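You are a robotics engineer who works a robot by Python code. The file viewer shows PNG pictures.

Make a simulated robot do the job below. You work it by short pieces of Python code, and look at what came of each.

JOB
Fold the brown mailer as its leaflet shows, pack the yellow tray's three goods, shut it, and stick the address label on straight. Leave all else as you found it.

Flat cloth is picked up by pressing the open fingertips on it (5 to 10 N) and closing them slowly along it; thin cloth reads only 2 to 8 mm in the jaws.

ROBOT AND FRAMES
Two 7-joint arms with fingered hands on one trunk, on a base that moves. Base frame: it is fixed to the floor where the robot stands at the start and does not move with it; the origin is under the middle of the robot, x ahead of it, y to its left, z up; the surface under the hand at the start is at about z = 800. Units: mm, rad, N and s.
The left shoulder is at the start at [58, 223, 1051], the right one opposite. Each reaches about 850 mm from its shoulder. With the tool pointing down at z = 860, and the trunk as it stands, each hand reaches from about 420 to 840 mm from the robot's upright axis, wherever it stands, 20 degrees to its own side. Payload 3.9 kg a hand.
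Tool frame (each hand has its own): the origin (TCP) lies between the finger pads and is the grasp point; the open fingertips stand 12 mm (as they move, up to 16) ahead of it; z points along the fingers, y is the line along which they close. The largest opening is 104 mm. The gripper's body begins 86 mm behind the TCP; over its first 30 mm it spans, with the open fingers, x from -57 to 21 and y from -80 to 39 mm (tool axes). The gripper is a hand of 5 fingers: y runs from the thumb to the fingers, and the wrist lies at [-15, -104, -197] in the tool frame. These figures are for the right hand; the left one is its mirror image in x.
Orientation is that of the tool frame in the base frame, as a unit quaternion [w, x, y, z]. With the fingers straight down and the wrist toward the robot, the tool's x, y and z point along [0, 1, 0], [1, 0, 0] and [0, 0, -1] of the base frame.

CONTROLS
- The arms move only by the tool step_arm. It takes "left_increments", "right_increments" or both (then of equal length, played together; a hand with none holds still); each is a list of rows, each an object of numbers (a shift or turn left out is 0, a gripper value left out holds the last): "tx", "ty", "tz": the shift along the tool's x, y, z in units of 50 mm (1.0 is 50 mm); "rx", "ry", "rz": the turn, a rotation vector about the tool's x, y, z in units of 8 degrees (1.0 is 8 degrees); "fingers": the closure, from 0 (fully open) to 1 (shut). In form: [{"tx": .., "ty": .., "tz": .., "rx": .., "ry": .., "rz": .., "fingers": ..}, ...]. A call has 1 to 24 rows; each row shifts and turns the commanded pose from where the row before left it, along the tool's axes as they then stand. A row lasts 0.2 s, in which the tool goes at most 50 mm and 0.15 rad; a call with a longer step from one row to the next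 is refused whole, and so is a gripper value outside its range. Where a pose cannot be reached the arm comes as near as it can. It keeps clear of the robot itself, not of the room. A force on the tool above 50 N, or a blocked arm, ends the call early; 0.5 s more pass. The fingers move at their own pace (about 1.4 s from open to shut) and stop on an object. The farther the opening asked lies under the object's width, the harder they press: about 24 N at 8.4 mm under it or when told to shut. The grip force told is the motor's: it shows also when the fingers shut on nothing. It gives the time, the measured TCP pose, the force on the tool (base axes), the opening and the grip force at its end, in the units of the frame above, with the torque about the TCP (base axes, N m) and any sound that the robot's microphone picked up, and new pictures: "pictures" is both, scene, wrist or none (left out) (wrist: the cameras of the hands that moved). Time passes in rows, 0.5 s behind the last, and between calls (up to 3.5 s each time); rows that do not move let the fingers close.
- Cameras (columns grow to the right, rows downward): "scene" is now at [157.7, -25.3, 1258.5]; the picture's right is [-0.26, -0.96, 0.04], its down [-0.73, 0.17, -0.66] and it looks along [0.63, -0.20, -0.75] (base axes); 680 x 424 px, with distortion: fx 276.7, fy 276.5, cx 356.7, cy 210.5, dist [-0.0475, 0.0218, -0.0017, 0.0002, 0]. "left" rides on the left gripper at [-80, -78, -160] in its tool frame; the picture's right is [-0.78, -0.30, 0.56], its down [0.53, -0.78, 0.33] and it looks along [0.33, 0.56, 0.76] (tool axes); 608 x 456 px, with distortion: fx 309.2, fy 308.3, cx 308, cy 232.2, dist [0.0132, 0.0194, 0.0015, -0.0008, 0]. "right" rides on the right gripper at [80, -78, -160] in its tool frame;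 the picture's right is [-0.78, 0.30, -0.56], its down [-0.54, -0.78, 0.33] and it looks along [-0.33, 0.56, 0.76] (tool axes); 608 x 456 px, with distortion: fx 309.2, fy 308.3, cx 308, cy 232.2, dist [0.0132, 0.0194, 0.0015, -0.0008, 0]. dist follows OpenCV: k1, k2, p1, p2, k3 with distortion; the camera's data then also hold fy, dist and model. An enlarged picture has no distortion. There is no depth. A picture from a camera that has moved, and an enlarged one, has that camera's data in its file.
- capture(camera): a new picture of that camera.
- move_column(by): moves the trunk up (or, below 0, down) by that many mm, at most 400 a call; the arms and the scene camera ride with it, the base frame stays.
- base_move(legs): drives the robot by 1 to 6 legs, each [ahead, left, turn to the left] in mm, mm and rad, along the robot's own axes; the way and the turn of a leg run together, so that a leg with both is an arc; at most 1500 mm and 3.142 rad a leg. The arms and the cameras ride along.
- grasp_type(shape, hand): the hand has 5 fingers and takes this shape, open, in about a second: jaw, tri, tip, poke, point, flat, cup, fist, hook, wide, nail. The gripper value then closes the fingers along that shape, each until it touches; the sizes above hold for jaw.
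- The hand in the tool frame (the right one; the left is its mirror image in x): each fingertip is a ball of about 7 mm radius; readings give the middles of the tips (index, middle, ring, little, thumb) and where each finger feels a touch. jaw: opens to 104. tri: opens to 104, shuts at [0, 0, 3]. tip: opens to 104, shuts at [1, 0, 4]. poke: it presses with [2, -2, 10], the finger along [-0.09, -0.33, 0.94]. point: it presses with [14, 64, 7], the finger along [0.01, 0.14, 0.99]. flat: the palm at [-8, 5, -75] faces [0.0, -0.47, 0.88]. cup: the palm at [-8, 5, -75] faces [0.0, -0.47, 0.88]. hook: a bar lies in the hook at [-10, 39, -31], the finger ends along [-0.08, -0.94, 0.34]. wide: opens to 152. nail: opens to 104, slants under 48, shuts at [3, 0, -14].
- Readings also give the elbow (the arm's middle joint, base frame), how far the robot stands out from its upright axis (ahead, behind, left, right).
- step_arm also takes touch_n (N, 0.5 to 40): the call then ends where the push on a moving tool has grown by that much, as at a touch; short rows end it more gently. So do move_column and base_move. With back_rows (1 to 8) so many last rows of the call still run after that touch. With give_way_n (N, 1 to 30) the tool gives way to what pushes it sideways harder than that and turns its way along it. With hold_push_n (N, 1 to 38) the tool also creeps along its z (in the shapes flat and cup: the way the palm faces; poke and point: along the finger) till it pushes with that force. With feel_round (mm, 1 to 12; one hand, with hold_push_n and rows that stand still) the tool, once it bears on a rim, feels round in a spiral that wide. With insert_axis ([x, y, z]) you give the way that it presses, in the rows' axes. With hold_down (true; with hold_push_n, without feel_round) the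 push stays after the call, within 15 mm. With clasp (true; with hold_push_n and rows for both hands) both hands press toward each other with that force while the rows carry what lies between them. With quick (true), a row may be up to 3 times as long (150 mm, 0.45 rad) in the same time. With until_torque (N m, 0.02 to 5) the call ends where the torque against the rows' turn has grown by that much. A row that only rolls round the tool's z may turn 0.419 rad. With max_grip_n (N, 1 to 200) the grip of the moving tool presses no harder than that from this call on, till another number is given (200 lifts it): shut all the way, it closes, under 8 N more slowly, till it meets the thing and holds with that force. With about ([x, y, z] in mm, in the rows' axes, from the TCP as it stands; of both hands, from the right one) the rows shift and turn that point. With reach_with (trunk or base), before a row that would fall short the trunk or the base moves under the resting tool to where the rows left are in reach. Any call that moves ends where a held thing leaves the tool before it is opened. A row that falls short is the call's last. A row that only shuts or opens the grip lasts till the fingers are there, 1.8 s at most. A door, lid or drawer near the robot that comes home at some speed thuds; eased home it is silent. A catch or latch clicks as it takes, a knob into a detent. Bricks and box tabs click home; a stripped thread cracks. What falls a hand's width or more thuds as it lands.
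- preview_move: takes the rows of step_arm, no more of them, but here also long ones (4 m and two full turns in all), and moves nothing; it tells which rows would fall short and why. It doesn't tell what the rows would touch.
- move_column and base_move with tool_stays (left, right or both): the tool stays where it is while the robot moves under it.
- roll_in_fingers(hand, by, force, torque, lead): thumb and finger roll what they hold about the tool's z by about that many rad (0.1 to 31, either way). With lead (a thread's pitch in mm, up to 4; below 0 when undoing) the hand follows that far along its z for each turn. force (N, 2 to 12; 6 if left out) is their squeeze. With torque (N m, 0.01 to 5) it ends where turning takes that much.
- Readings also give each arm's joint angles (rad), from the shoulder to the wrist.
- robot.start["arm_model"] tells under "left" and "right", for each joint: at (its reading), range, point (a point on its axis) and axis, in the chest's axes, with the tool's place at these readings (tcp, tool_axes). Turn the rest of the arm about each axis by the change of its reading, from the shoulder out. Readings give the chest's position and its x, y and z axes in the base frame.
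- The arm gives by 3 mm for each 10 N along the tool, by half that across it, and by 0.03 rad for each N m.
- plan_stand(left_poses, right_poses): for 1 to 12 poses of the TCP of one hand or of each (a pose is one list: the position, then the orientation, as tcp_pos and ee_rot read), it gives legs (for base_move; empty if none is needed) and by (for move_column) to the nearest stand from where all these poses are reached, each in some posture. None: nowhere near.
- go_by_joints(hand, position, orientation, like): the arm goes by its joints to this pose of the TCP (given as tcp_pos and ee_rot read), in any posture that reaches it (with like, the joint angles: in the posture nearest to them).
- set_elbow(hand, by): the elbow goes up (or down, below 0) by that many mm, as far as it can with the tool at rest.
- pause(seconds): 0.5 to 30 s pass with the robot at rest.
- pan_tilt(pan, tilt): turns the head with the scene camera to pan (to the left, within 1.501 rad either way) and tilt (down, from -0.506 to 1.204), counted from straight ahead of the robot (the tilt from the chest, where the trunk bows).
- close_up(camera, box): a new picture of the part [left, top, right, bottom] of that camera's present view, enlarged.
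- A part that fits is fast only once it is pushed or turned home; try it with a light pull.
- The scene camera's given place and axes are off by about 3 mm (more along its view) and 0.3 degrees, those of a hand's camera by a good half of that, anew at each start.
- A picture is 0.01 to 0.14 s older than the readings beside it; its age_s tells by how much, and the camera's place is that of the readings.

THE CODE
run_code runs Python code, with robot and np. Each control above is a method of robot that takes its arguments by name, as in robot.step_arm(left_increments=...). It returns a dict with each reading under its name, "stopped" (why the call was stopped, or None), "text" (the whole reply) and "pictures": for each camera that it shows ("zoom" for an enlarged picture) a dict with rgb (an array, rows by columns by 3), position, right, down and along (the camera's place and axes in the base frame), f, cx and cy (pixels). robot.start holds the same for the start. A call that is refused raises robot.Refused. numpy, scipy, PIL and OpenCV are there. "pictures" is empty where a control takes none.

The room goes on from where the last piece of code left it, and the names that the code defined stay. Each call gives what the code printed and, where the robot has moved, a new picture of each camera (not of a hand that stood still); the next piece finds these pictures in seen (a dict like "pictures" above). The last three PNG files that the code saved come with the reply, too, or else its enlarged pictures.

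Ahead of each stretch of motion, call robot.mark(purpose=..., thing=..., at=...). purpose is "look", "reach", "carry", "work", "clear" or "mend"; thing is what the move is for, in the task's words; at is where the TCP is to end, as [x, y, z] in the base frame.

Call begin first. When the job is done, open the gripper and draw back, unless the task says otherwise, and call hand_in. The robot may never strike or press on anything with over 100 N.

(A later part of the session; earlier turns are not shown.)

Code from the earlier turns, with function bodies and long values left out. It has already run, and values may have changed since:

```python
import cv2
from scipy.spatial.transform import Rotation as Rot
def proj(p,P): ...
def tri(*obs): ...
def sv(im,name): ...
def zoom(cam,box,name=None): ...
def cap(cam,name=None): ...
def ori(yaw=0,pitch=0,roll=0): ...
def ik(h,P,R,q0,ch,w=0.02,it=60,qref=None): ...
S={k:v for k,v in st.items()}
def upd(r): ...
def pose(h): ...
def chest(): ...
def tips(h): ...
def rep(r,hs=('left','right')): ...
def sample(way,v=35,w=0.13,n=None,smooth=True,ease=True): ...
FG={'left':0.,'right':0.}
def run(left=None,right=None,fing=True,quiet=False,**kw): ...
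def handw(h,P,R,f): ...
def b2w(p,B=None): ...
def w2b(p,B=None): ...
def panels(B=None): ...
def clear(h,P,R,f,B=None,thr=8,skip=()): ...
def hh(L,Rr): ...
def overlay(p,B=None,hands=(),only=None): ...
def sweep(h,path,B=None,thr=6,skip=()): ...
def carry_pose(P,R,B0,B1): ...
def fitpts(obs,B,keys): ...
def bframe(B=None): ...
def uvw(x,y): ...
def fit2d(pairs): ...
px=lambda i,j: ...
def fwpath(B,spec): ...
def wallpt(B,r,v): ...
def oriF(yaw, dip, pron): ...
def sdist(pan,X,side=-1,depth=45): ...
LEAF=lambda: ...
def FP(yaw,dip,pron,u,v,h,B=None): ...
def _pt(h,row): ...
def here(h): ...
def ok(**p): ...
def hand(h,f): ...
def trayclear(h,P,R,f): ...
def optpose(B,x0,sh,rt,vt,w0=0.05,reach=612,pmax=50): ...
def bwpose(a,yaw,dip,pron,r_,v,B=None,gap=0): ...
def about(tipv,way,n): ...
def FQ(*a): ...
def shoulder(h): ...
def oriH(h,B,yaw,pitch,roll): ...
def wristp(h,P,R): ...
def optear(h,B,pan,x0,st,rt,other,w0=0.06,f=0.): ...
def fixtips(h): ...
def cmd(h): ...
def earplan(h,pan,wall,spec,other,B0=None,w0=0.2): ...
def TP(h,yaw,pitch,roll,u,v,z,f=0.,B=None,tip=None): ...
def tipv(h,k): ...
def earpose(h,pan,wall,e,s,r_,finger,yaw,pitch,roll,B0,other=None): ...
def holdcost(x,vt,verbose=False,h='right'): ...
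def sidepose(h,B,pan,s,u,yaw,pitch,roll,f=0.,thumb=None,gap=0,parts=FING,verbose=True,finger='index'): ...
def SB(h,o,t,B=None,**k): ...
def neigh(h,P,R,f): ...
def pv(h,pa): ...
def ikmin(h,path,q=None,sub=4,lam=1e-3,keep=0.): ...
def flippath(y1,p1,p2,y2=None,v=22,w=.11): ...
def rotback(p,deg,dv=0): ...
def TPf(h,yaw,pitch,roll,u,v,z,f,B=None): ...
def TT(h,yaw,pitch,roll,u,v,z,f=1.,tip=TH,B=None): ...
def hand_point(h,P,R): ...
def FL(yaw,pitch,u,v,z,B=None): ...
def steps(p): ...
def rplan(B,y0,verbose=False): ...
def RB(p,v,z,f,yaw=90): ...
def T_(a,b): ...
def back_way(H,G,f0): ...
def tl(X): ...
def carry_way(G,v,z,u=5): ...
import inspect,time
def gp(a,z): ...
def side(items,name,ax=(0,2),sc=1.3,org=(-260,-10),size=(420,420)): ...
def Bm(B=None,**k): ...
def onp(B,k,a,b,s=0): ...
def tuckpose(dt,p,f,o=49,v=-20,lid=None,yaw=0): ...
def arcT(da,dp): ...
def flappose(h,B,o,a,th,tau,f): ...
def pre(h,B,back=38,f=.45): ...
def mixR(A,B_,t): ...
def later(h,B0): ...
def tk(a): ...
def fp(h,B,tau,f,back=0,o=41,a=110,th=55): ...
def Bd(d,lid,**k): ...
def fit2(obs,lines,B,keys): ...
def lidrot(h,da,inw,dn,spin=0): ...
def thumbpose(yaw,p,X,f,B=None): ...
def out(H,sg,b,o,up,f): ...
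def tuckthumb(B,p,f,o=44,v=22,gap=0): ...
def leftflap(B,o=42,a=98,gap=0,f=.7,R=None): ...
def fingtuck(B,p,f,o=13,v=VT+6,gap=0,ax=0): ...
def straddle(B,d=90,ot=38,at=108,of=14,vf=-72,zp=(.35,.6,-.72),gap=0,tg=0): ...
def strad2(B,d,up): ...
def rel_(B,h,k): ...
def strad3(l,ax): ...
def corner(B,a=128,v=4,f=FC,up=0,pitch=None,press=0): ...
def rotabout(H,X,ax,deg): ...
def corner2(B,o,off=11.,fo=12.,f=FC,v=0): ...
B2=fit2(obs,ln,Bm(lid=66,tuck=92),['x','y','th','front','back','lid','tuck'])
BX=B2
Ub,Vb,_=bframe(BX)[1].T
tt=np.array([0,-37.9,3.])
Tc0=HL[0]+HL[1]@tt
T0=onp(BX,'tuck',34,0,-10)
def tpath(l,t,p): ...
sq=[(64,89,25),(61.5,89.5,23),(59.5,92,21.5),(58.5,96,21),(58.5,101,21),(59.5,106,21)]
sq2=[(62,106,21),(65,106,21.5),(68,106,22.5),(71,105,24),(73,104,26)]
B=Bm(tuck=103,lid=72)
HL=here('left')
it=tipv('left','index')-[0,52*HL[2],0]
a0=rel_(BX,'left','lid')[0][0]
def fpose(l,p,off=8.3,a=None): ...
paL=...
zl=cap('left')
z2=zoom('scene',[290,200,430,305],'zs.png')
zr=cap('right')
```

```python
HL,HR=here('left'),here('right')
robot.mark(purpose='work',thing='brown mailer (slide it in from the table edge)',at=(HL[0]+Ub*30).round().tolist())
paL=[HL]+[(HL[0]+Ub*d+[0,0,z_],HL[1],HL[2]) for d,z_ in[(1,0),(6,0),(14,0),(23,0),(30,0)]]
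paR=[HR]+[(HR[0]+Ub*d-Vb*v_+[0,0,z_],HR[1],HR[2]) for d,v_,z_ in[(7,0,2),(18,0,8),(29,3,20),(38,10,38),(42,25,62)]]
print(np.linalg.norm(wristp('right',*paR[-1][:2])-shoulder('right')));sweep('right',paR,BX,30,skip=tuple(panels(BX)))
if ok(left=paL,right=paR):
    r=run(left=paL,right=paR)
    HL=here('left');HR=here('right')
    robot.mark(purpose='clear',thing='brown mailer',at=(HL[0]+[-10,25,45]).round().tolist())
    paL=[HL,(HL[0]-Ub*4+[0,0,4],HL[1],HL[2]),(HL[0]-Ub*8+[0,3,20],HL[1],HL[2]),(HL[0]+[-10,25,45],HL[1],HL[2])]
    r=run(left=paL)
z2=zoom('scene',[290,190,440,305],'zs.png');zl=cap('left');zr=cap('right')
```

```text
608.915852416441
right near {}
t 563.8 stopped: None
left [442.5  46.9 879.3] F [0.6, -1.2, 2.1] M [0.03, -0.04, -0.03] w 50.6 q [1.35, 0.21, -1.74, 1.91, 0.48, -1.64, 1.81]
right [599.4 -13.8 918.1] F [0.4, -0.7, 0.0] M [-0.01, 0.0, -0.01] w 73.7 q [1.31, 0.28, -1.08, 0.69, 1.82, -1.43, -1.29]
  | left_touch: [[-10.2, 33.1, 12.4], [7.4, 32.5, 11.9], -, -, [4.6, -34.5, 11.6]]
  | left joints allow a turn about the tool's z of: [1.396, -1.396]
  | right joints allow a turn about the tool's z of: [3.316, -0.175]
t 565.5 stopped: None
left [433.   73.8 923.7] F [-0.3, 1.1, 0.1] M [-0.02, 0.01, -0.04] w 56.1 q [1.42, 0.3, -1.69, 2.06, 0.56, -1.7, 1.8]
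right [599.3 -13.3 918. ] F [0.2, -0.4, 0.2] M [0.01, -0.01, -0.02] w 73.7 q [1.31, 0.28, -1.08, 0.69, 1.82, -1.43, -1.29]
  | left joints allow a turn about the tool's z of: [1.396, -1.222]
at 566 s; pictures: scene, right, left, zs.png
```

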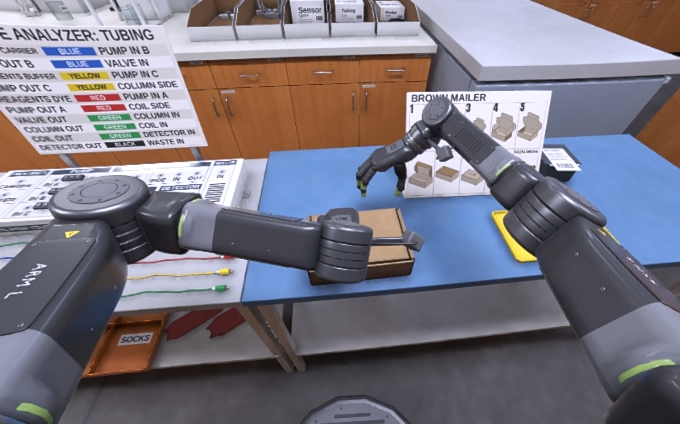

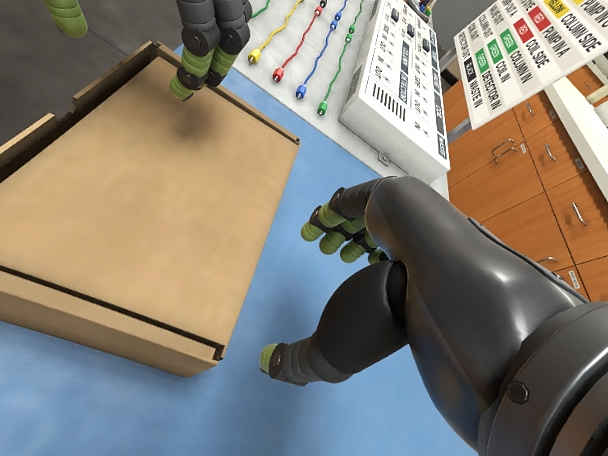

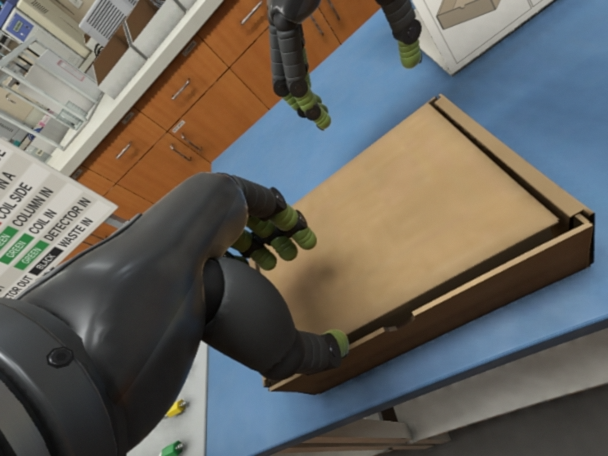

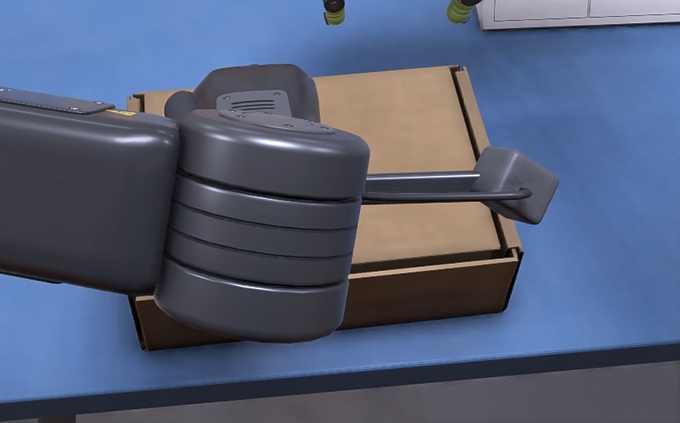

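```python
z4=zoom('left',[420,80,608,290],'zl.png');z6=zoom('right',[0,20,310,390],'z6.png')
print(rep)
```

```text
<function rep at 0x7f83194c3f60>
at 566 s; pictures: zl.png, z6.png
```

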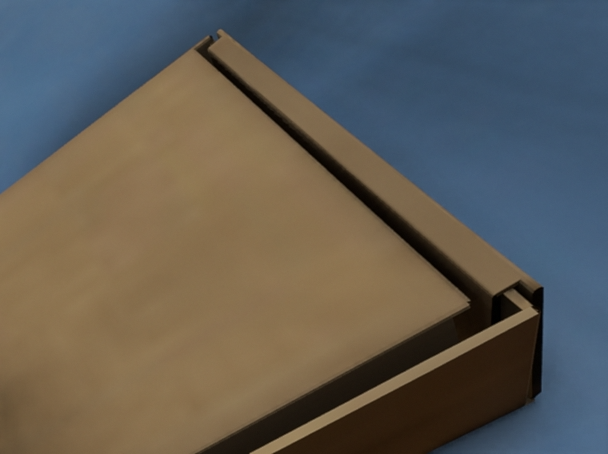

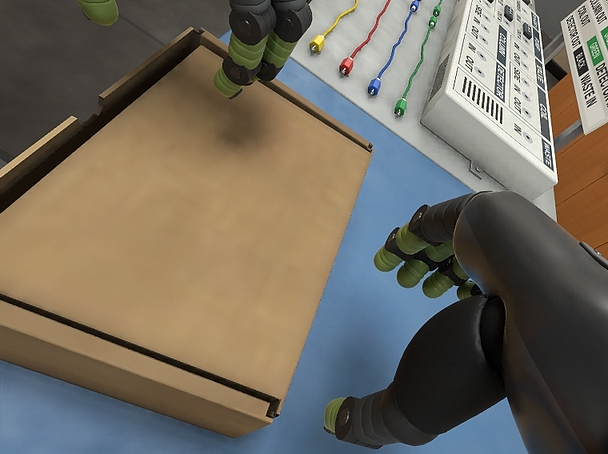

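```python
obs=[(z4,'lid',150,-107.5,0,469,303),(z4,'front',72.5,115.5,0,535,311),(z4,'front',0,117,-1.3,530,404),(z4,'back',73,-115.5,0,209,38),
(z6,'back',73,-115.5,0,277,416),(z6,'back',73,115.5,0,371,150),(z6,'lid',150,107.5,0,197,49),(z6,'front',72.5,-115.5,0,193,27),
(z2,'front',0,-117,-1.3,146,351),(z2,'front',0,117,-1.3,503,312),(z2,'front',72.5,-115.5,0,135,298),(z2,'front',72.5,115.5,0,518,258),(z2,'lid',150,-107.5,0,501,249),(z2,'back',73,-115.5,0,459,67),(z2,'back',73,115.5,0,135,96)]
B2=fit2(obs,[],Bm(lid=90,tuck=90,dl=90,dr=90),['x','y','th','front','back','lid'])
BX=B2;print(w2b(onp(BX,'lid',150,0)),w2b(onp(BX,'lid',0,0)))
zl_=zoom('scene',[400,85,556,200],'leaf.png');zz=zoom('right',[0,0,608,456])
sv(overlay(z4,B2,only=['lid','front','sr']),'zl.png')
```

```text
{'x': 496.0, 'y': 52.3, 'th': 4.4, 'front': 85.7, 'back': 89.0, 'lid': 93.9} res [ 2.4  1.9  1.6 -1.1  1.6 -1.   1.3 -0.9  0.9 -0.8  2.8 -2.7  2.7 -1.3  1.2 -0.6  0.5  0.5 -0.6 -0.9  0.3  0.8  0.5 -0.7 -0.5  1.  -0.1 -1.1 -1.9 -0.3]
[-72.   -0.   66.4] [77.8 -0.  74. ]
at 566 s; pictures: leaf.png, zl.png
```

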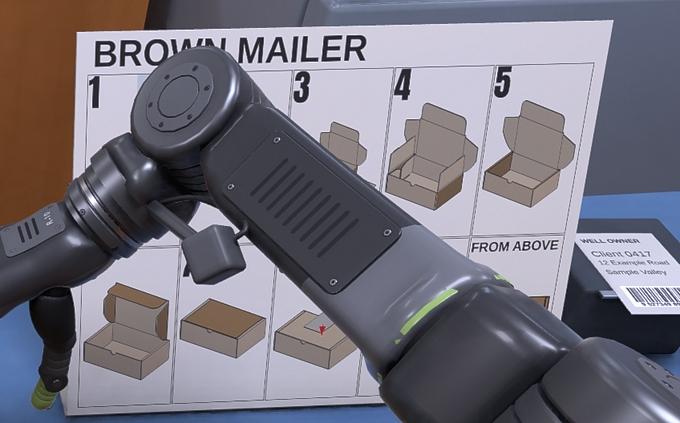

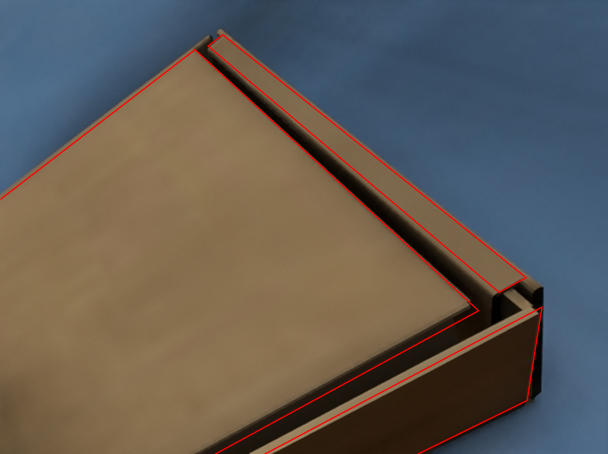

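```python
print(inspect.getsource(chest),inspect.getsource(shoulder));print(chest(),{k:v for k,v in S.items() if 'robot' in k or 'stands' in k or 'trunk' in k})
ch0=chest()
def pinchpose(X,yaw,p,f=1.): R=ori(yaw,p,0);return (np.array(X,float)-R@np.array([-6,0,3.]),R,f)
Gl=pinchpose([727,-610,874],0,57);Pl=pinchpose(b2w([-30,-19,118]),BX['th'],57);Lf=FL(75,30,42,-15,84)
for dy in(-200,-250,-300):
  for dx,dz in[(0,0),(0,-80),(30,-60)]:
    ch=(ch0[0]+[dx,dy,dz],ch0[1]);o=[]
    for h,p,q0 in[('right',Gl,[.7,.5,-.6,1.3,-.3,-.6,.8]),('right',Pl,[.8,.3,-1.2,1.9,-1.,-1.4,1.4]),('left',Lf,[.6,1.,-.6,1.9,1.5,-1.3,-.6])]:
        q,ep,er,mg,el=ik(h,p[0],p[1],q0,ch);o.append((q.round(1).tolist(),round(ep),round(mg,2),el.round().tolist()))
    print(dy,dx,dz,o)
```

```text
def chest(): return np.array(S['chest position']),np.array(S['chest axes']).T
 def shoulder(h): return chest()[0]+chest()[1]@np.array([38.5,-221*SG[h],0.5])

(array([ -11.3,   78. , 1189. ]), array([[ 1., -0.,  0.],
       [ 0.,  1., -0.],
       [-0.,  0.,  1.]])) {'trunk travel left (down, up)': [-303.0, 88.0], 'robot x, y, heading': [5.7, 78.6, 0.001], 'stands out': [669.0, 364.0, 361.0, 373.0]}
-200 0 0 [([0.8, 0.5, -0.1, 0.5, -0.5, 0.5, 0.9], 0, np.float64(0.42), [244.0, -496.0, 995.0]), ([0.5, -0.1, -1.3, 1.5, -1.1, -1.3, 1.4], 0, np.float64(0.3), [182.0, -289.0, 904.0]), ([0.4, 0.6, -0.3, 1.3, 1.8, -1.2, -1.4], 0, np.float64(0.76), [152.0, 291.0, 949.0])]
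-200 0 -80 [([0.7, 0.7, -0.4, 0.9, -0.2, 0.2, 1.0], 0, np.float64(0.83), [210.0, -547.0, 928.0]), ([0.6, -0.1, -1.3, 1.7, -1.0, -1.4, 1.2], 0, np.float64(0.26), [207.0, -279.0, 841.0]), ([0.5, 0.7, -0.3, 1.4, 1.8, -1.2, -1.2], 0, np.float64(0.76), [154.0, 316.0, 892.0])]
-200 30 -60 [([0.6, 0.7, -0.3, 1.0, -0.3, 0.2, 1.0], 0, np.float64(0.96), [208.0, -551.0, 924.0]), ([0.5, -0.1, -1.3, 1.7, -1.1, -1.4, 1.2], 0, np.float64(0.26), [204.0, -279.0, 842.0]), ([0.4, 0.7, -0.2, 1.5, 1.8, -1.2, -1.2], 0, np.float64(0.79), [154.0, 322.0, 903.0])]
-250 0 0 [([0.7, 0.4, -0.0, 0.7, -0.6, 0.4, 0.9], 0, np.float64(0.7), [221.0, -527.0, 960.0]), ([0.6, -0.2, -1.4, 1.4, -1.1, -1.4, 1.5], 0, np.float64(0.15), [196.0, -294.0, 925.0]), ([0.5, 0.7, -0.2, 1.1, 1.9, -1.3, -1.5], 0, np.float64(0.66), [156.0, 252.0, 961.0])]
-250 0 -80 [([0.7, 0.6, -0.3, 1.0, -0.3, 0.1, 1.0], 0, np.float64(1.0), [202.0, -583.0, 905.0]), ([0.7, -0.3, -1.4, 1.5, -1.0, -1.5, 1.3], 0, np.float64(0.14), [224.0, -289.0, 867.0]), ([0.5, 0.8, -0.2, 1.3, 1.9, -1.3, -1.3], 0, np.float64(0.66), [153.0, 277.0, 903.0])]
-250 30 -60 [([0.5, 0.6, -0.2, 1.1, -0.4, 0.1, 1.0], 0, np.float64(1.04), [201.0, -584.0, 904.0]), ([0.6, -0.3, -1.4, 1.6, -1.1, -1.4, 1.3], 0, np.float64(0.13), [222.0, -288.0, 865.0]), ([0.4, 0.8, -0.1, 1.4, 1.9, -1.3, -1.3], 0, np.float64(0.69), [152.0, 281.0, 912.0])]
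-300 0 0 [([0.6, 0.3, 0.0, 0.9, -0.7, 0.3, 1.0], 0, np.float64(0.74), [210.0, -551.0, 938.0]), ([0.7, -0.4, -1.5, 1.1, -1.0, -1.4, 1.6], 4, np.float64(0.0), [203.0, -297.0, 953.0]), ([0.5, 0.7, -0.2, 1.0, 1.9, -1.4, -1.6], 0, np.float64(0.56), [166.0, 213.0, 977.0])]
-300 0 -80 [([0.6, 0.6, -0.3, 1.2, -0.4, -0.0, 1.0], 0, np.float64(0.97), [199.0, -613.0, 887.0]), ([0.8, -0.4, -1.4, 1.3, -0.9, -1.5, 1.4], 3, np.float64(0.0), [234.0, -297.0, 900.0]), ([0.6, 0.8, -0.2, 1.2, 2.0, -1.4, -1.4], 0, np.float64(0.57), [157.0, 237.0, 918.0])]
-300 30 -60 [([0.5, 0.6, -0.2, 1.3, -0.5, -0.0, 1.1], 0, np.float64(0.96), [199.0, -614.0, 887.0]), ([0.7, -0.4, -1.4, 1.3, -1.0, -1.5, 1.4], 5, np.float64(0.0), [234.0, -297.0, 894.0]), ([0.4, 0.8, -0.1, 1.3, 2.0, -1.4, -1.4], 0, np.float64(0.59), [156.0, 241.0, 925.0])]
at 566 s; pictures: none, as the robot has not moved
```

```python
HL,HR=here('left'),here('right')
Rr_=pinchpose([612,-380,915],0,55,.55)
wR=[HR,(np.array([598,-120,935.]),mixR(HR[1],Rr_[1],.25),.36),(np.array([592,-280,935.]),mixR(HR[1],Rr_[1],.75),.48),Rr_]
Lh=FL(72,0,25,135,135);Lh=(Lh[0],Lh[1],.0)
wL=[HL,(HL[0]*.5+Lh[0]*.5+[0,0,18],mixR(HL[1],Lh[1],.5),.25),Lh]
n=max(len(sample(w,v=36,w=.125)) for w in(wL,wR))-1
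paL=sample(wL,n=n);paR=sample(wR,n=n);print(n,Lh[0])
sweep('right',paR,BX,50);sweep('left',paL,BX,30);print(clear('left',Lh[0],Lh[1],-1,BX,60),min(hh(a,b) for a,b in zip(paL,paR)))
print(ikmin('right',paR)[::3].round(1),ikmin('left',paL)[-1].round(1));print(ok(left=paL,right=paR))
print([handw('right',*p)[0][:,2].min().round() for p in paR[::3]])
```

```text
16 [461.5 282.5 915.8]
right near {'back': (31.7, 'thumb', 0), 'lid': (33.5, 'thumb', 0), 'ebr': (33.5, 'thumb', 0), 'dr': (34.7, 'thumb', 0), 'orr': (30.9, 'thumb', 0), 'sr': (32.8, 'thumb', 0), 'ir': (33.8, 'thumb', 0)}
left near {}
{'ebl': (60.0, 'middle'), 'ol': (54.5, 'middle'), 'sl': (54.5, 'middle'), 'il': (56.6, 'middle')} (111, 'middle', 'index')
[[ 1.3  0.3 -1.1  0.7  1.8 -1.4 -1.3]
 [ 1.2  0.6 -1.   1.1  1.8 -1.2 -1.1]
 [ 0.9  0.9 -0.9  1.4  1.9 -0.8 -1. ]
 [ 0.7  1.  -0.7  1.5  1.9 -0.5 -1. ]
 [ 0.4  1.1 -0.5  1.6  2.1 -0.1 -1.1]
 [ 0.2  0.8 -0.1  1.5  2.  -0.1 -1.3]] [ 1.6  1.  -1.8  1.8  1.9 -0.8 -0.6]
True
[np.float64(905.0), np.float64(915.0), np.float64(911.0), np.float64(906.0), np.float64(903.0), np.float64(888.0)]
at 566 s; pictures: scene
```

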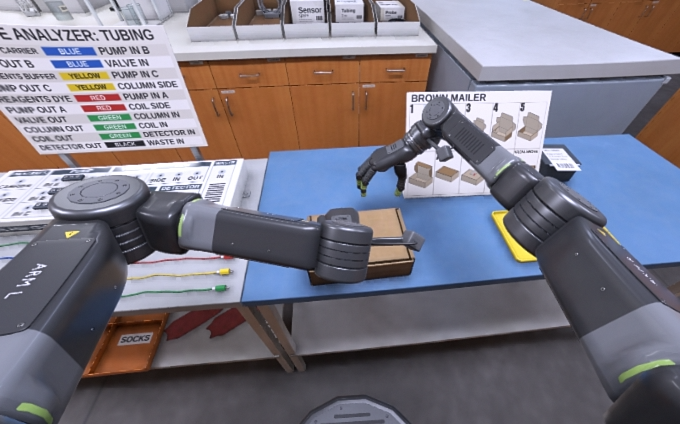

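```python
robot.mark(purpose='reach',thing='address label',at=[612,-604,917])
r=run(left=paL,right=paR)
r=upd(robot.grasp_type(shape='flat',hand='left'));FG['left']=0.
r=upd(robot.base_move(legs=[[0,-230,0]],tool_stays='left'));rep(r);print(S['robot x, y, heading'],chest())
zr=cap('right','zr.png')
```

```text
t 569.2 stopped: None
left [462.2 283.5 916.6] F [0.5, 0.2, 0.3] M [-0.01, 0.01, 0.0] w 98.7 q [1.58, 1.03, -1.78, 1.79, 1.86, -0.78, -0.6]
right [ 606.5 -373.6  916.5] F [0.0, -0.9, -0.1] M [0.04, -0.02, -0.03] w 47.2 q [0.18, 0.72, -0.04, 1.46, 2.03, -0.05, -1.3]
  | left joints allow a turn about the tool's z of: [2.618, -2.967]
  | right joints allow a turn about the tool's z of: [6.109, -5.061]
t 576.2 stopped: None
left [460.9 288.  915.5] F [0.0, -0.4, -0.4] M [0.02, 0.03, 0.0] w 96.2 q [1.54, 1.27, -1.73, 1.33, 2.25, -1.13, -1.35]
right [ 607.9 -596.   918. ] F [-0.3, 0.2, -0.7] M [-0.01, 0.02, 0.01] w 47.2 q [0.18, 0.71, -0.02, 1.46, 1.9, -0.06, -1.18]
[9.3, -148.0, 0.005] (array([ -12.9, -146.9, 1188.2]), array([[ 1., -0.,  0.],
       [ 0.,  1.,  0.],
       [-0., -0.,  1.]]))
at 576 s; pictures: scene, right, left, zr.png
```

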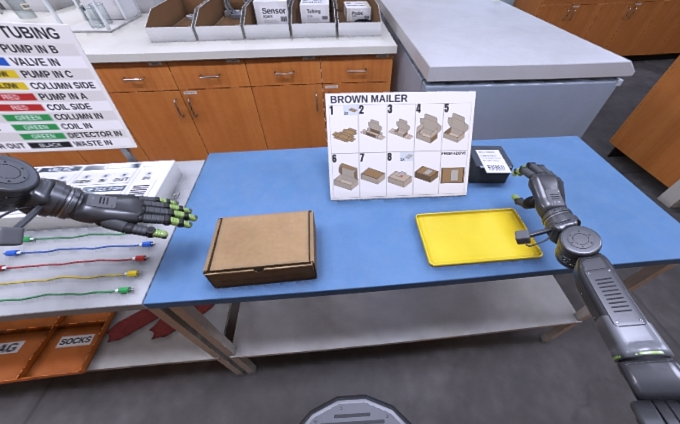

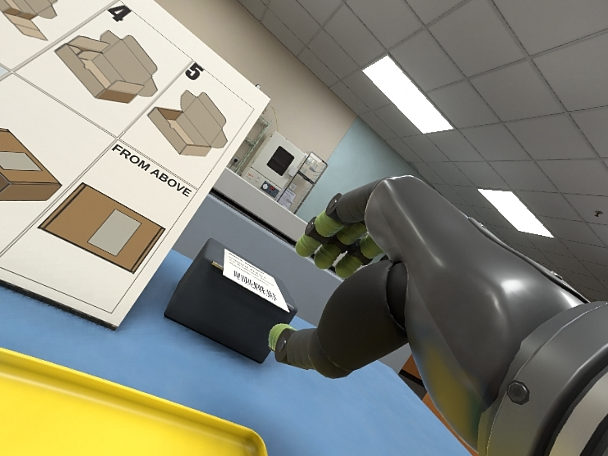

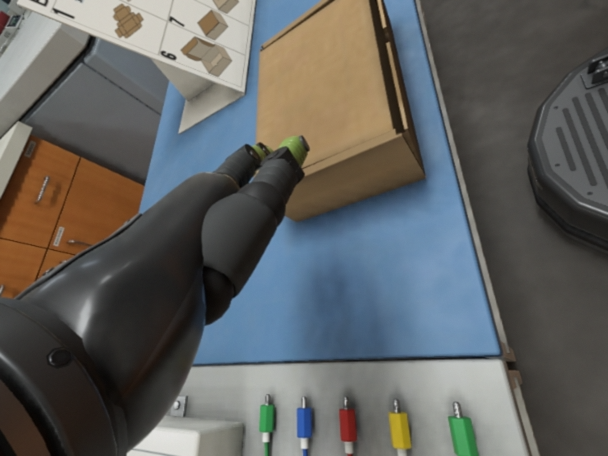

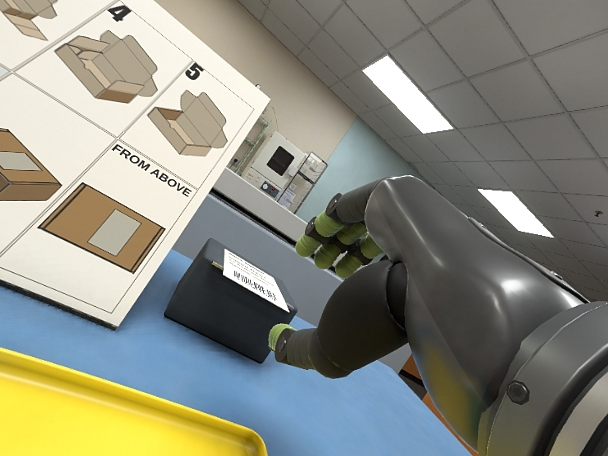

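```python
za=zoom('right',[195,230,310,330],'za.png');zb=zoom('scene',[462,138,524,188],'zb.png');zc=zoom('right',[20,165,185,290],'zc.png')
```

```text
at 576 s; pictures: za.png, zb.png, zc.png
```

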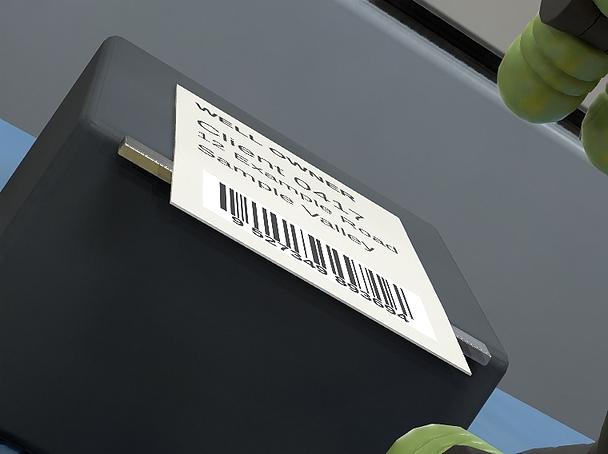

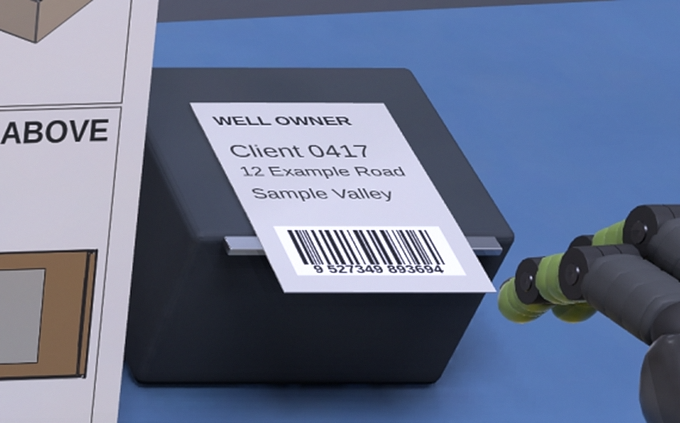

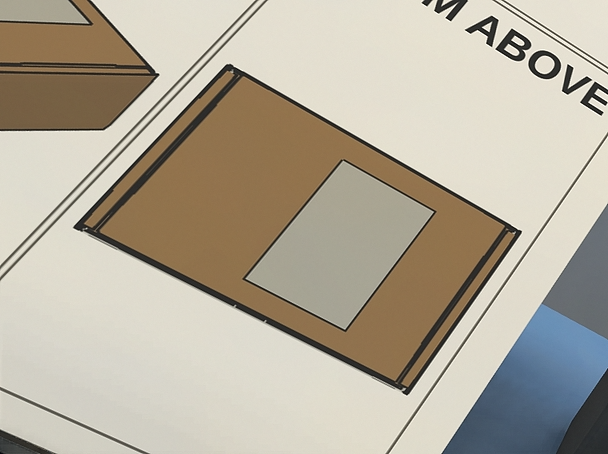

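```python
Hm=cv2.getPerspectiveTransform(np.float32([(229,66),(520,232),(406,393),(76,229)]),np.float32([(78,119.3),(78,-119.3),(-78,-119.3),(-78,119.3)]))
q=cv2.perspectiveTransform(np.float32([[(343,160),(435,212),(346,331),(244,278),(235,305),(265,321)]]),Hm)[0];print(q.round(1),q[:4].mean(0))
LC=[]
for a,b in[((177,84),(190,103)),((397,215),(383,102)),((472,373),(497,291)),((170,202),(283,292)),((120,150),(226,249)),((491,356),(502,248))]:
    t=tri([(za,*a),(zb,*b)]) if False else None
    def ray(p,u,v):
        d=p['along']+p['right']*(u-p['cx'])/p['f']+p['down']*(v-p['cy'])/p['f'];return np.array(p['position']),d/np.linalg.norm(d)
    (o1,d1),(o2,d2)=ray(za,*a),ray(zb,*b);tt_=np.linalg.lstsq(np.stack([d1,-d2],1),o2-o1,rcond=None)[0];X1,X2=o1+d1*tt_[0],o2+d2*tt_[1];LC.append(X1*.7+X2*.3);print(LC[-1].round(1),np.linalg.norm(X1-X2).round(1))
LC=np.array(LC);print([np.linalg.norm(LC[i]-LC[(i+1)%4]).round(1) for i in range(4)])
```

```text
[[ 57.7  17.9]
 [ 57.4 -57.8]
 [-57.  -58.6]
 [-56.2  18.5]
 [-76.1  11.7]
 [-76.8 -10.6]] [  0.5 -20. ]
[ 828.1 -576.1  876.3] 1.5
[ 823.9 -650.3  877.1] 0.7
[ 710.3 -646.1  876.3] 1.1
[ 715.2 -571.3  875.1] 2.1
[ 743.  -561.1  872.7] 1.8
[ 734.8 -659.1  875.7] 1.2
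[np.float64(74.4), np.float64(113.6), np.float64(75.0), np.float64(113.0)]
at 576 s; pictures: none, as the robot has not moved
```

```python
def ray(p,u,v):
    if p.get('dist') is not None and np.any(p['dist']):
        K=np.array([[p['f'],0,p['cx']],[0,p.get('fy',p['f']),p['cy']],[0,0,1.]]);x,y=cv2.undistortPoints(np.array([[[u,v]]],float),K,np.array(p['dist'],float))[0,0]
    else: x,y=(u-p['cx'])/p['f'],(v-p['cy'])/p['f']
    d=p['along']+p['right']*x+p['down']*y;return np.array(p['position']),d/np.linalg.norm(d)
o_,d_=ray(zr,100,50);print(proj(zr,o_+d_*300))
YL=-2.8;eL=np.array([np.cos(np.radians(YL)),np.sin(np.radians(YL)),0]);NE=(LC[2]+LC[3])/2;NE[2]=875.6
Gp=NE+eL*12.5;G=pinchpose(Gp,YL,60,.55);HR=here('right')
way=[HR,(G[0]-eL*55+[0,0,8],mixR(HR[1],G[1],.7),.55),(G[0]-eL*22,G[1],.55),G]
paR=sample(way,v=22);print(len(paR),[handw('right',*p)[0][:,2].min().round() for p in paR],(handw('right',*G)[0][:,2]-handw('right',*G)[1]).min())
up=pinchpose(Gp+[-25,0,70],YL,60);mid=pinchpose([600,-480,960],0,60);mid2=pinchpose([510,-250,965],2,60);Pl=pinchpose(b2w([-30,-20,125]),BX['th'],60)
fut=sample([G,up,mid,mid2,Pl],n=14)
print(pv('right',paR+fut)[:400]);print(ikmin('right',paR+fut)[::2].round(2))
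```

```text
[[100.  50.]]
8 [np.float64(885.0), np.float64(879.0), np.float64(867.0), np.float64(858.0), np.float64(850.0), np.float64(845.0), np.float64(844.0), np.float64(844.0)] 833.5333580064184
every row is in reach
right fingertips at the last pose, as now bent (base frame): [[482.0, 43.0, 950.0], [483.0, 26.0, 950.0], [481.0, 10.0, 953.0], [473.0, -6.0, 961.0], [450.0, 34.0, 897.0]]
[[ 0.2  0.7  0.   1.4  1.9 -0.1 -1.2]
 [ 0.3  0.5  0.2  1.3  1.9 -0.3 -1.5]
 [ 0.5  0.3  0.3  1.   1.9 -0.4 -1.8]
 [ 0.7  0.3  0.5  0.7  2.  -0.5 -2.1]
 [ 0.7  0.3  0.5  0.6  2.  -0.6 -2.2]
 [ 0.5  0.4  0.1  1.2  1.8 -0.2 -1.5]
 [ 0.3  0.9 -0.4  1.6  2.1  0.4 -1.2]
 [ 0.3  0.8 -0.6  1.9  2.3  0.7 -1.5]
 [ 0.3  0.6 -0.8  2.1  2.2  0.9 -1.7]
 [ 0.3  0.3 -0.9  2.   2.1  1.  -1.9]
 [ 0.3  0.1 -1.1  1.8  1.9  1.1 -1.9]
 [ 0.4 -0.2 -1.2  1.4  1.8  1.1 -1.7]]
at 576 s; pictures: scene
```

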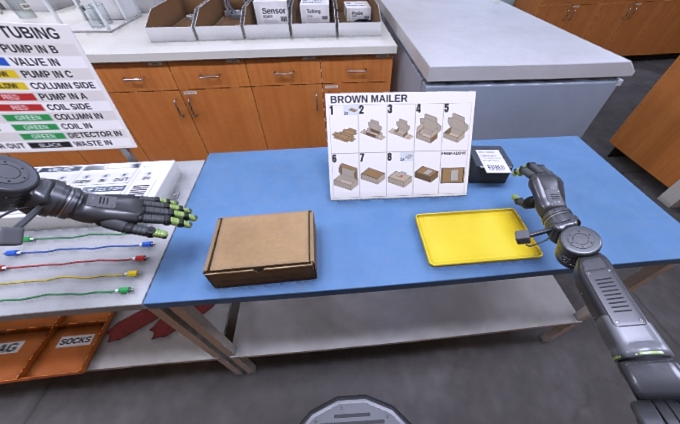

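```python
G=pinchpose(Gp,YL,60,.68)
way=[HR,(G[0]-eL*55+[0,0,8],mixR(HR[1],G[1],.7),.58),(G[0]-eL*22,G[1],.64),G]
paR=sample(way,v=22)
robot.mark(purpose='reach',thing='address label',at=G[0].round().tolist())
r=run(right=paR)
print(tips('right'),pose('right')[0]-G[0])
za=zoom('right',[190,170,400,400],'za.png');zb=zoom('scene',[462,130,544,200],'zb.png')
```

```text
t 578.7 stopped: None
left [461.4 288.3 915.1] F [0.5, 0.7, 0.0] M [0.0, 0.01, 0.0] w 96.2 q [1.54, 1.27, -1.73, 1.33, 2.25, -1.13, -1.35]
right [ 722.8 -603.5  875.4] F [0.0, 0.2, -0.8] M [0.0, 0.0, -0.01] w 34.3 q [0.72, 0.27, 0.49, 0.67, 2.0, -0.55, -2.13]
  | right joints allow a turn about the tool's z of: [3.142, -0.524]
[[ 739.1 -597.6  893.7]
 [ 736.9 -614.8  893. ]
 [ 734.2 -631.6  896.8]
 [ 723.6 -646.6  904. ]
 [ 713.5 -603.3  852.6]] [-0.2 -0.3 -1.7]
at 579 s; pictures: scene, right, za.png, zb.png
```

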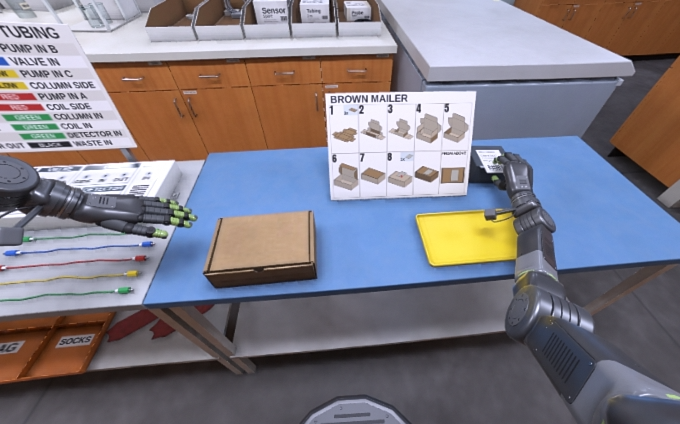

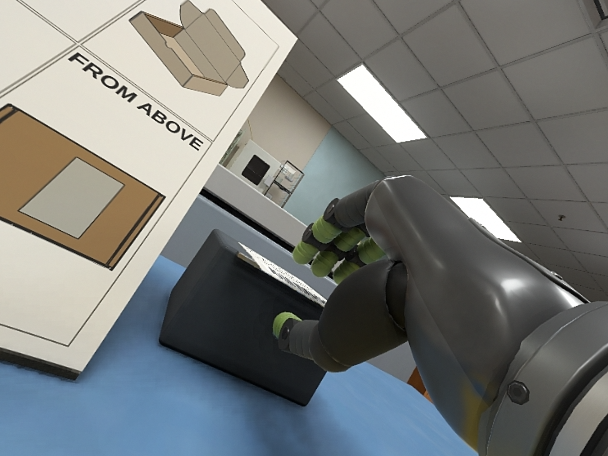

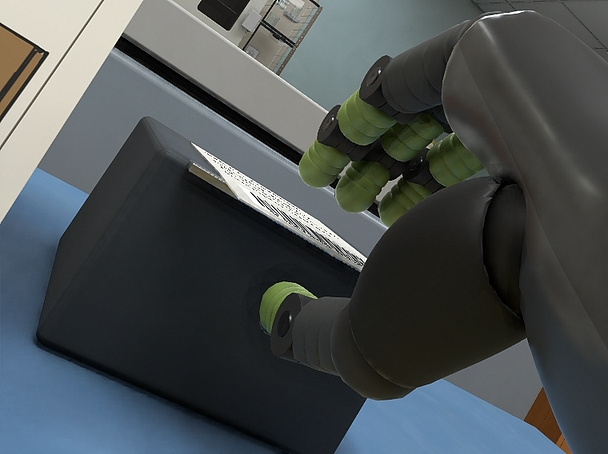

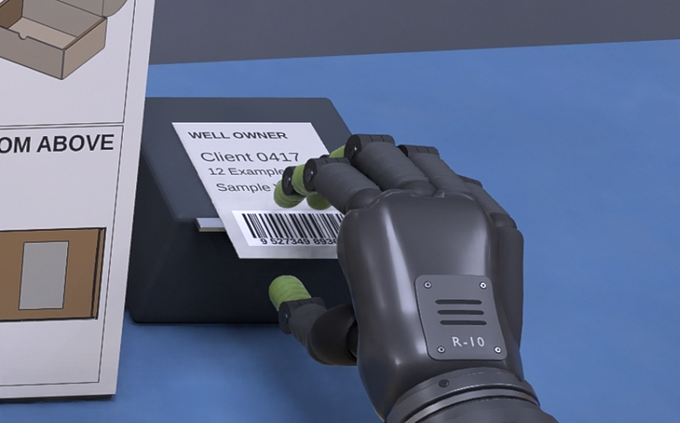

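```python
print(proj(za,LC[[3,0]]),proj(zb,LC[[3,0,1]]),tri((za,238,197),(zb,239,258)))
HR=here('right');Gc=(HR[0]+eL*2.5+[0,0,1.],HR[1],1.)
r=run(right=[HR,(Gc[0],Gc[1],.8),Gc,Gc,Gc,Gc],max_grip_n=10)
print(r['right_fingertips'],r['right_finger_force'])
za=zoom('right',[190,170,400,400],'za.png');zb=zoom('scene',[462,130,544,200],'zb.png')
```

```text
[[239.  194.9]
 [191.3 139.7]] [[241.6 256.6]
 [174.  121.7]
 [311.3 121.7]] (array([ 715.2, -570.8,  874.3]), np.float64(0.516310025889916))
t 581.1 stopped: None
left [460.9 289.5 914.9] F [0.4, -0.1, -0.7] M [-0.01, 0.0, 0.0] w 96.2 q [1.54, 1.27, -1.73, 1.33, 2.25, -1.13, -1.35]
right [ 725.3 -604.   880.2] F [-1.4, 0.2, 3.8] M [-0.03, -0.11, 0.05] w 0.0 q [0.73, 0.27, 0.49, 0.66, 2.0, -0.55, -2.14]
  | left_mean force: [-0.12, -0.11, -0.25]
  | right_mean force: [-0.86, 0.13, 3.21]
  | right_touch: [[6.6, 0.5, 5.7], [-11.9, 0.7, 7.0], [-26.7, -1.3, 2.1], -, [0.0, -4.7, -4.3]]
  | right joints allow a turn about the tool's z of: [3.142, -0.524]
[[6.2, 4.8, 4.3], [-10.4, 6.3, 2.7], [-27.1, 3.0, 0.0], [-43.4, 2.2, -11.6], [0.0, -8.4, 2.7]] 9.7
at 581 s; pictures: scene, right, za.png, zb.png
```

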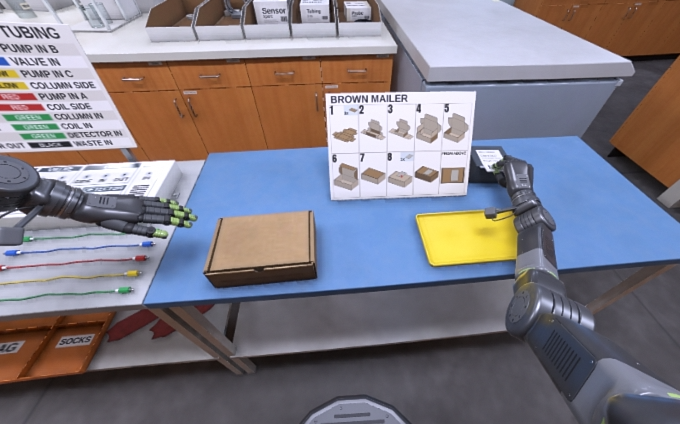

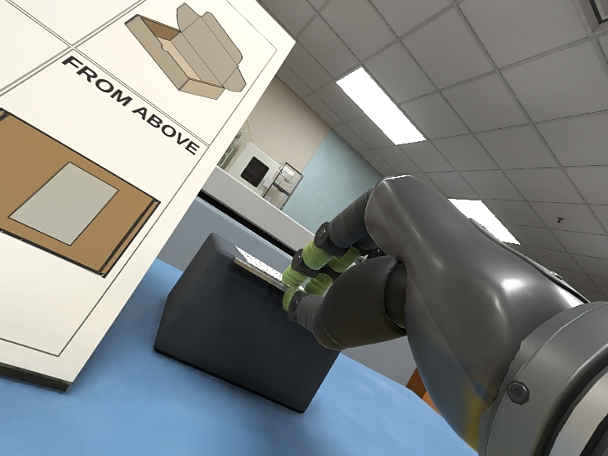

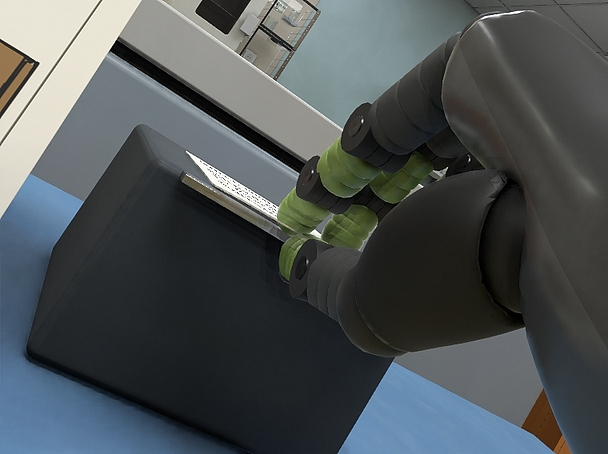

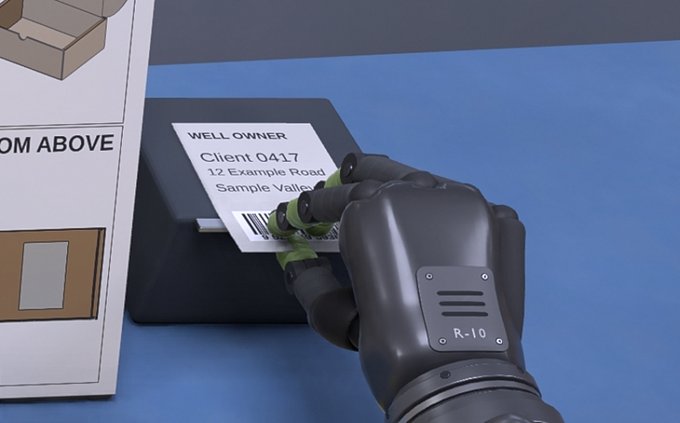

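```python
HR=here('right')
robot.mark(purpose='carry',thing='address label',at=b2w([-30,-14,125]).round().tolist())
paR=[HR]+[(HR[0]-eL*b+[0,0,u_],HR[1],1.) for b,u_ in[(1.5,3),(4,7),(7,12),(10,18),(13,25),(16,32)]]
r=run(right=paR,touch_n=12)
za=zoom('right',[170,150,400,400],'za.png');zb=zoom('scene',[462,120,544,200],'zb.png')
```

```text
t 583.2 stopped: None
left [461.4 289.4 914.9] F [-0.3, 0.3, 0.1] M [-0.01, 0.0, 0.02] w 96.2 q [1.54, 1.27, -1.73, 1.33, 2.25, -1.13, -1.35]
right [ 708.1 -601.7  910.6] F [-0.3, -0.5, 0.3] M [-0.01, -0.01, -0.01] w 0.0 q [0.6, 0.31, 0.33, 0.94, 1.94, -0.4, -1.84]
  | right_touch: [[5.2, -1.8, 3.9], [-12.4, -1.0, 3.1], -, -, [0.6, -2.0, 3.3]]
  | right joints allow a turn about the tool's z of: [4.014, -1.571]
at 583 s; pictures: scene, right, za.png, zb.png
```

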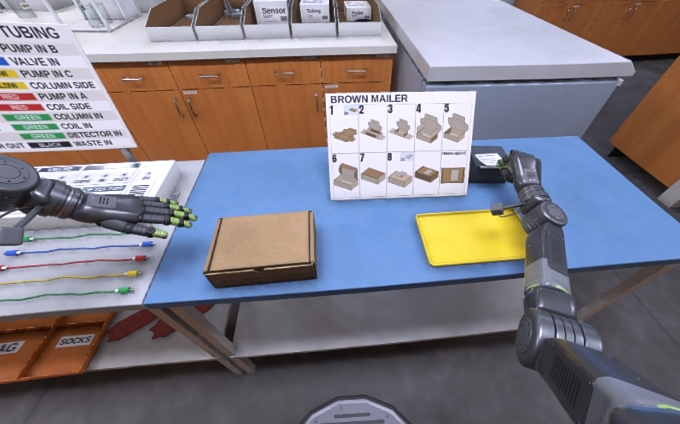

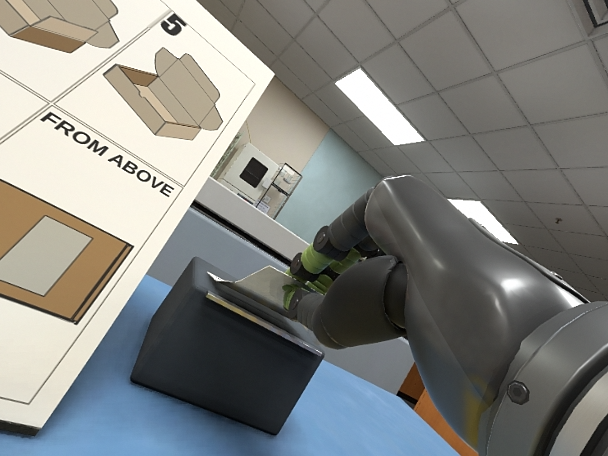

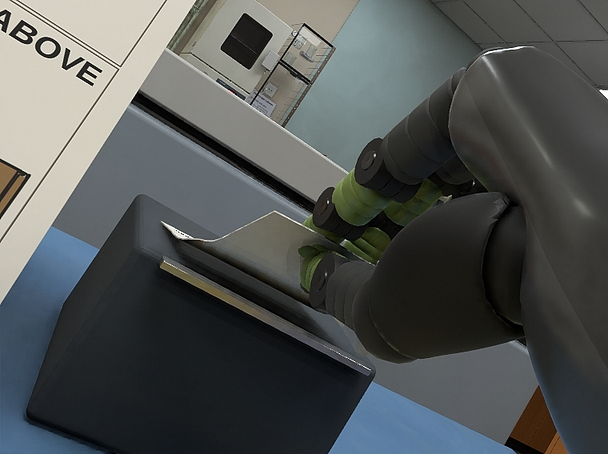

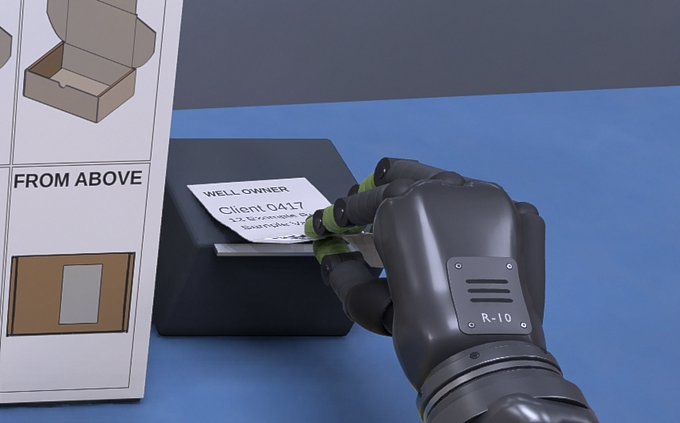

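```python
HR=here('right');Ub,Vb,_=bframe(BX)[1].T
Hv=pinchpose(b2w([-35,-20,192]),BX['th'],62)
way=[HR,pinchpose([692,-606,960],YL,60),pinchpose([640,-595,995],YL,61),pinchpose([565,-520,1003],-1,62),pinchpose([505,-260,1003],2,62),pinchpose(b2w([-30,-90,198]),BX['th'],62),Hv]
paR=sample(way,v=36);print(len(paR));print(ikmin('right',paR)[::3].round(1));print(hh((*here('left')[:2],-1),Hv))
if ok(right=paR):
    r=run(right=paR)
    za=zoom('right',[130,150,400,420],'za.png');zb=zoom('scene',[185,140,345,300],'zb.png')
```

```text
24
[[ 0.6  0.3  0.3  0.9  1.9 -0.4 -1.9]
 [ 0.4  0.8 -0.3  1.4  1.8  0.1 -1. ]
 [ 0.2  1.1 -0.4  1.8  2.2  0.5 -1.1]
 [ 0.2  1.  -0.5  2.1  2.3  0.7 -1.4]
 [ 0.3  0.8 -0.7  2.2  2.3  0.9 -1.7]
 [ 0.4  0.5 -0.9  2.2  2.2  1.  -1.9]
 [ 0.4  0.2 -1.   2.   2.1  1.1 -2. ]
 [ 0.4 -0.1 -1.2  1.8  1.9  1.2 -2. ]]
(150, 'index', 'index')
t 588.2 stopped: None
left [461.9 288.9 916.4] F [0.7, 0.2, 0.3] M [0.01, 0.0, 0.01] w 96.2 q [1.54, 1.27, -1.73, 1.34, 2.24, -1.13, -1.34]
right [458.5  36.2 994. ] F [-0.6, 0.5, -0.6] M [-0.01, 0.01, 0.0] w 0.0 q [0.63, -0.18, -1.37, 1.59, 2.03, 1.4, -1.83]
  | right_touch: [[5.5, -1.6, 4.2], [-11.4, -0.8, 3.6], -, -, [1.3, -1.7, 2.8]]
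  | right joints allow a turn about the tool's z of: [0.0, -1.047]
at 588 s; pictures: scene, right, za.png, zb.png
```

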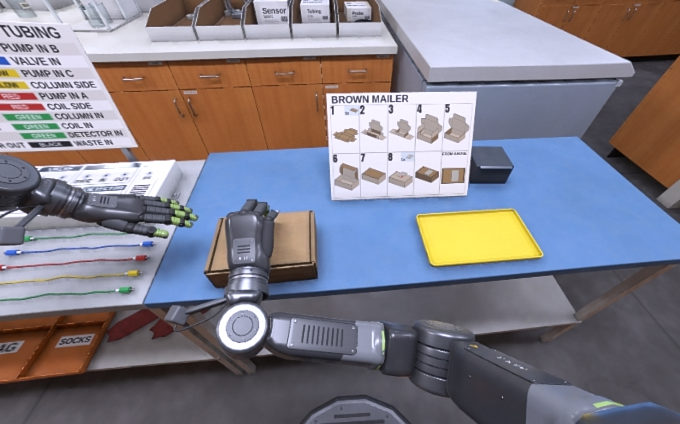

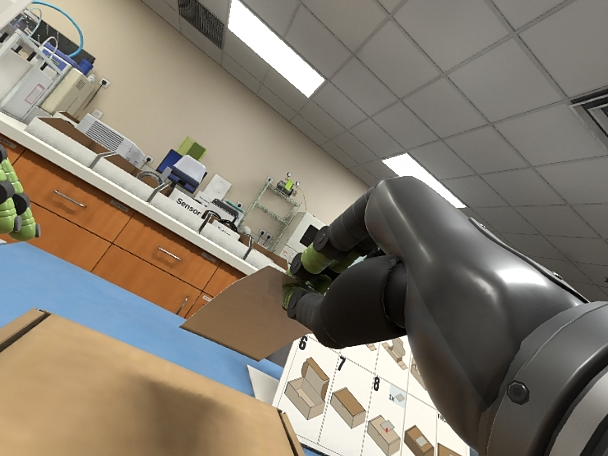

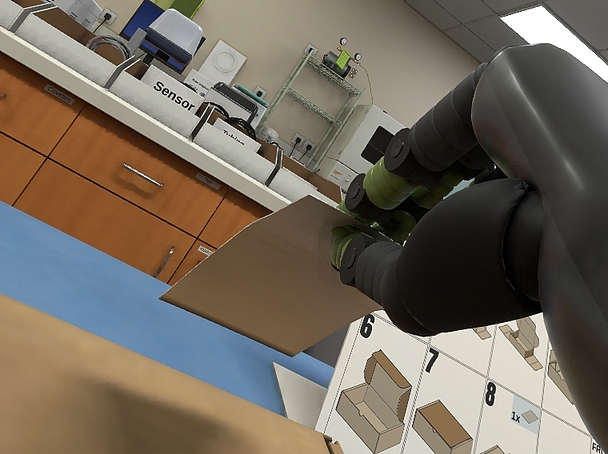

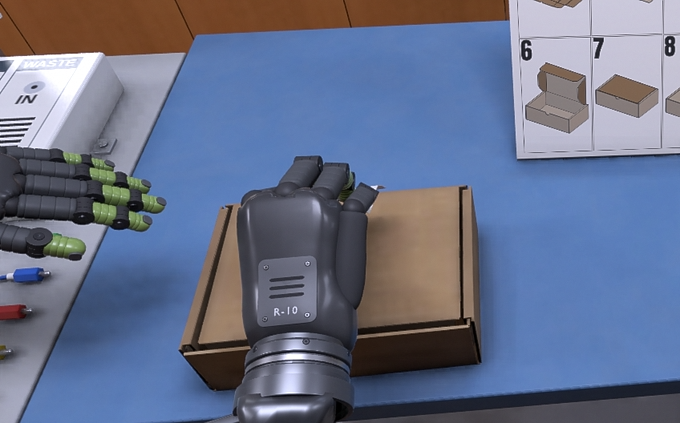

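```python
zl=cap('left','zl.png');za=zoom('right',[165,245,330,375],'za.png')
P,R=pose('right');print(proj(zl,np.array([P,P+[80,0,-60]])))
```

```text
[[264.1 -81.3]
 [244.4  45.7]]
at 588 s; pictures: zl.png, za.png
```

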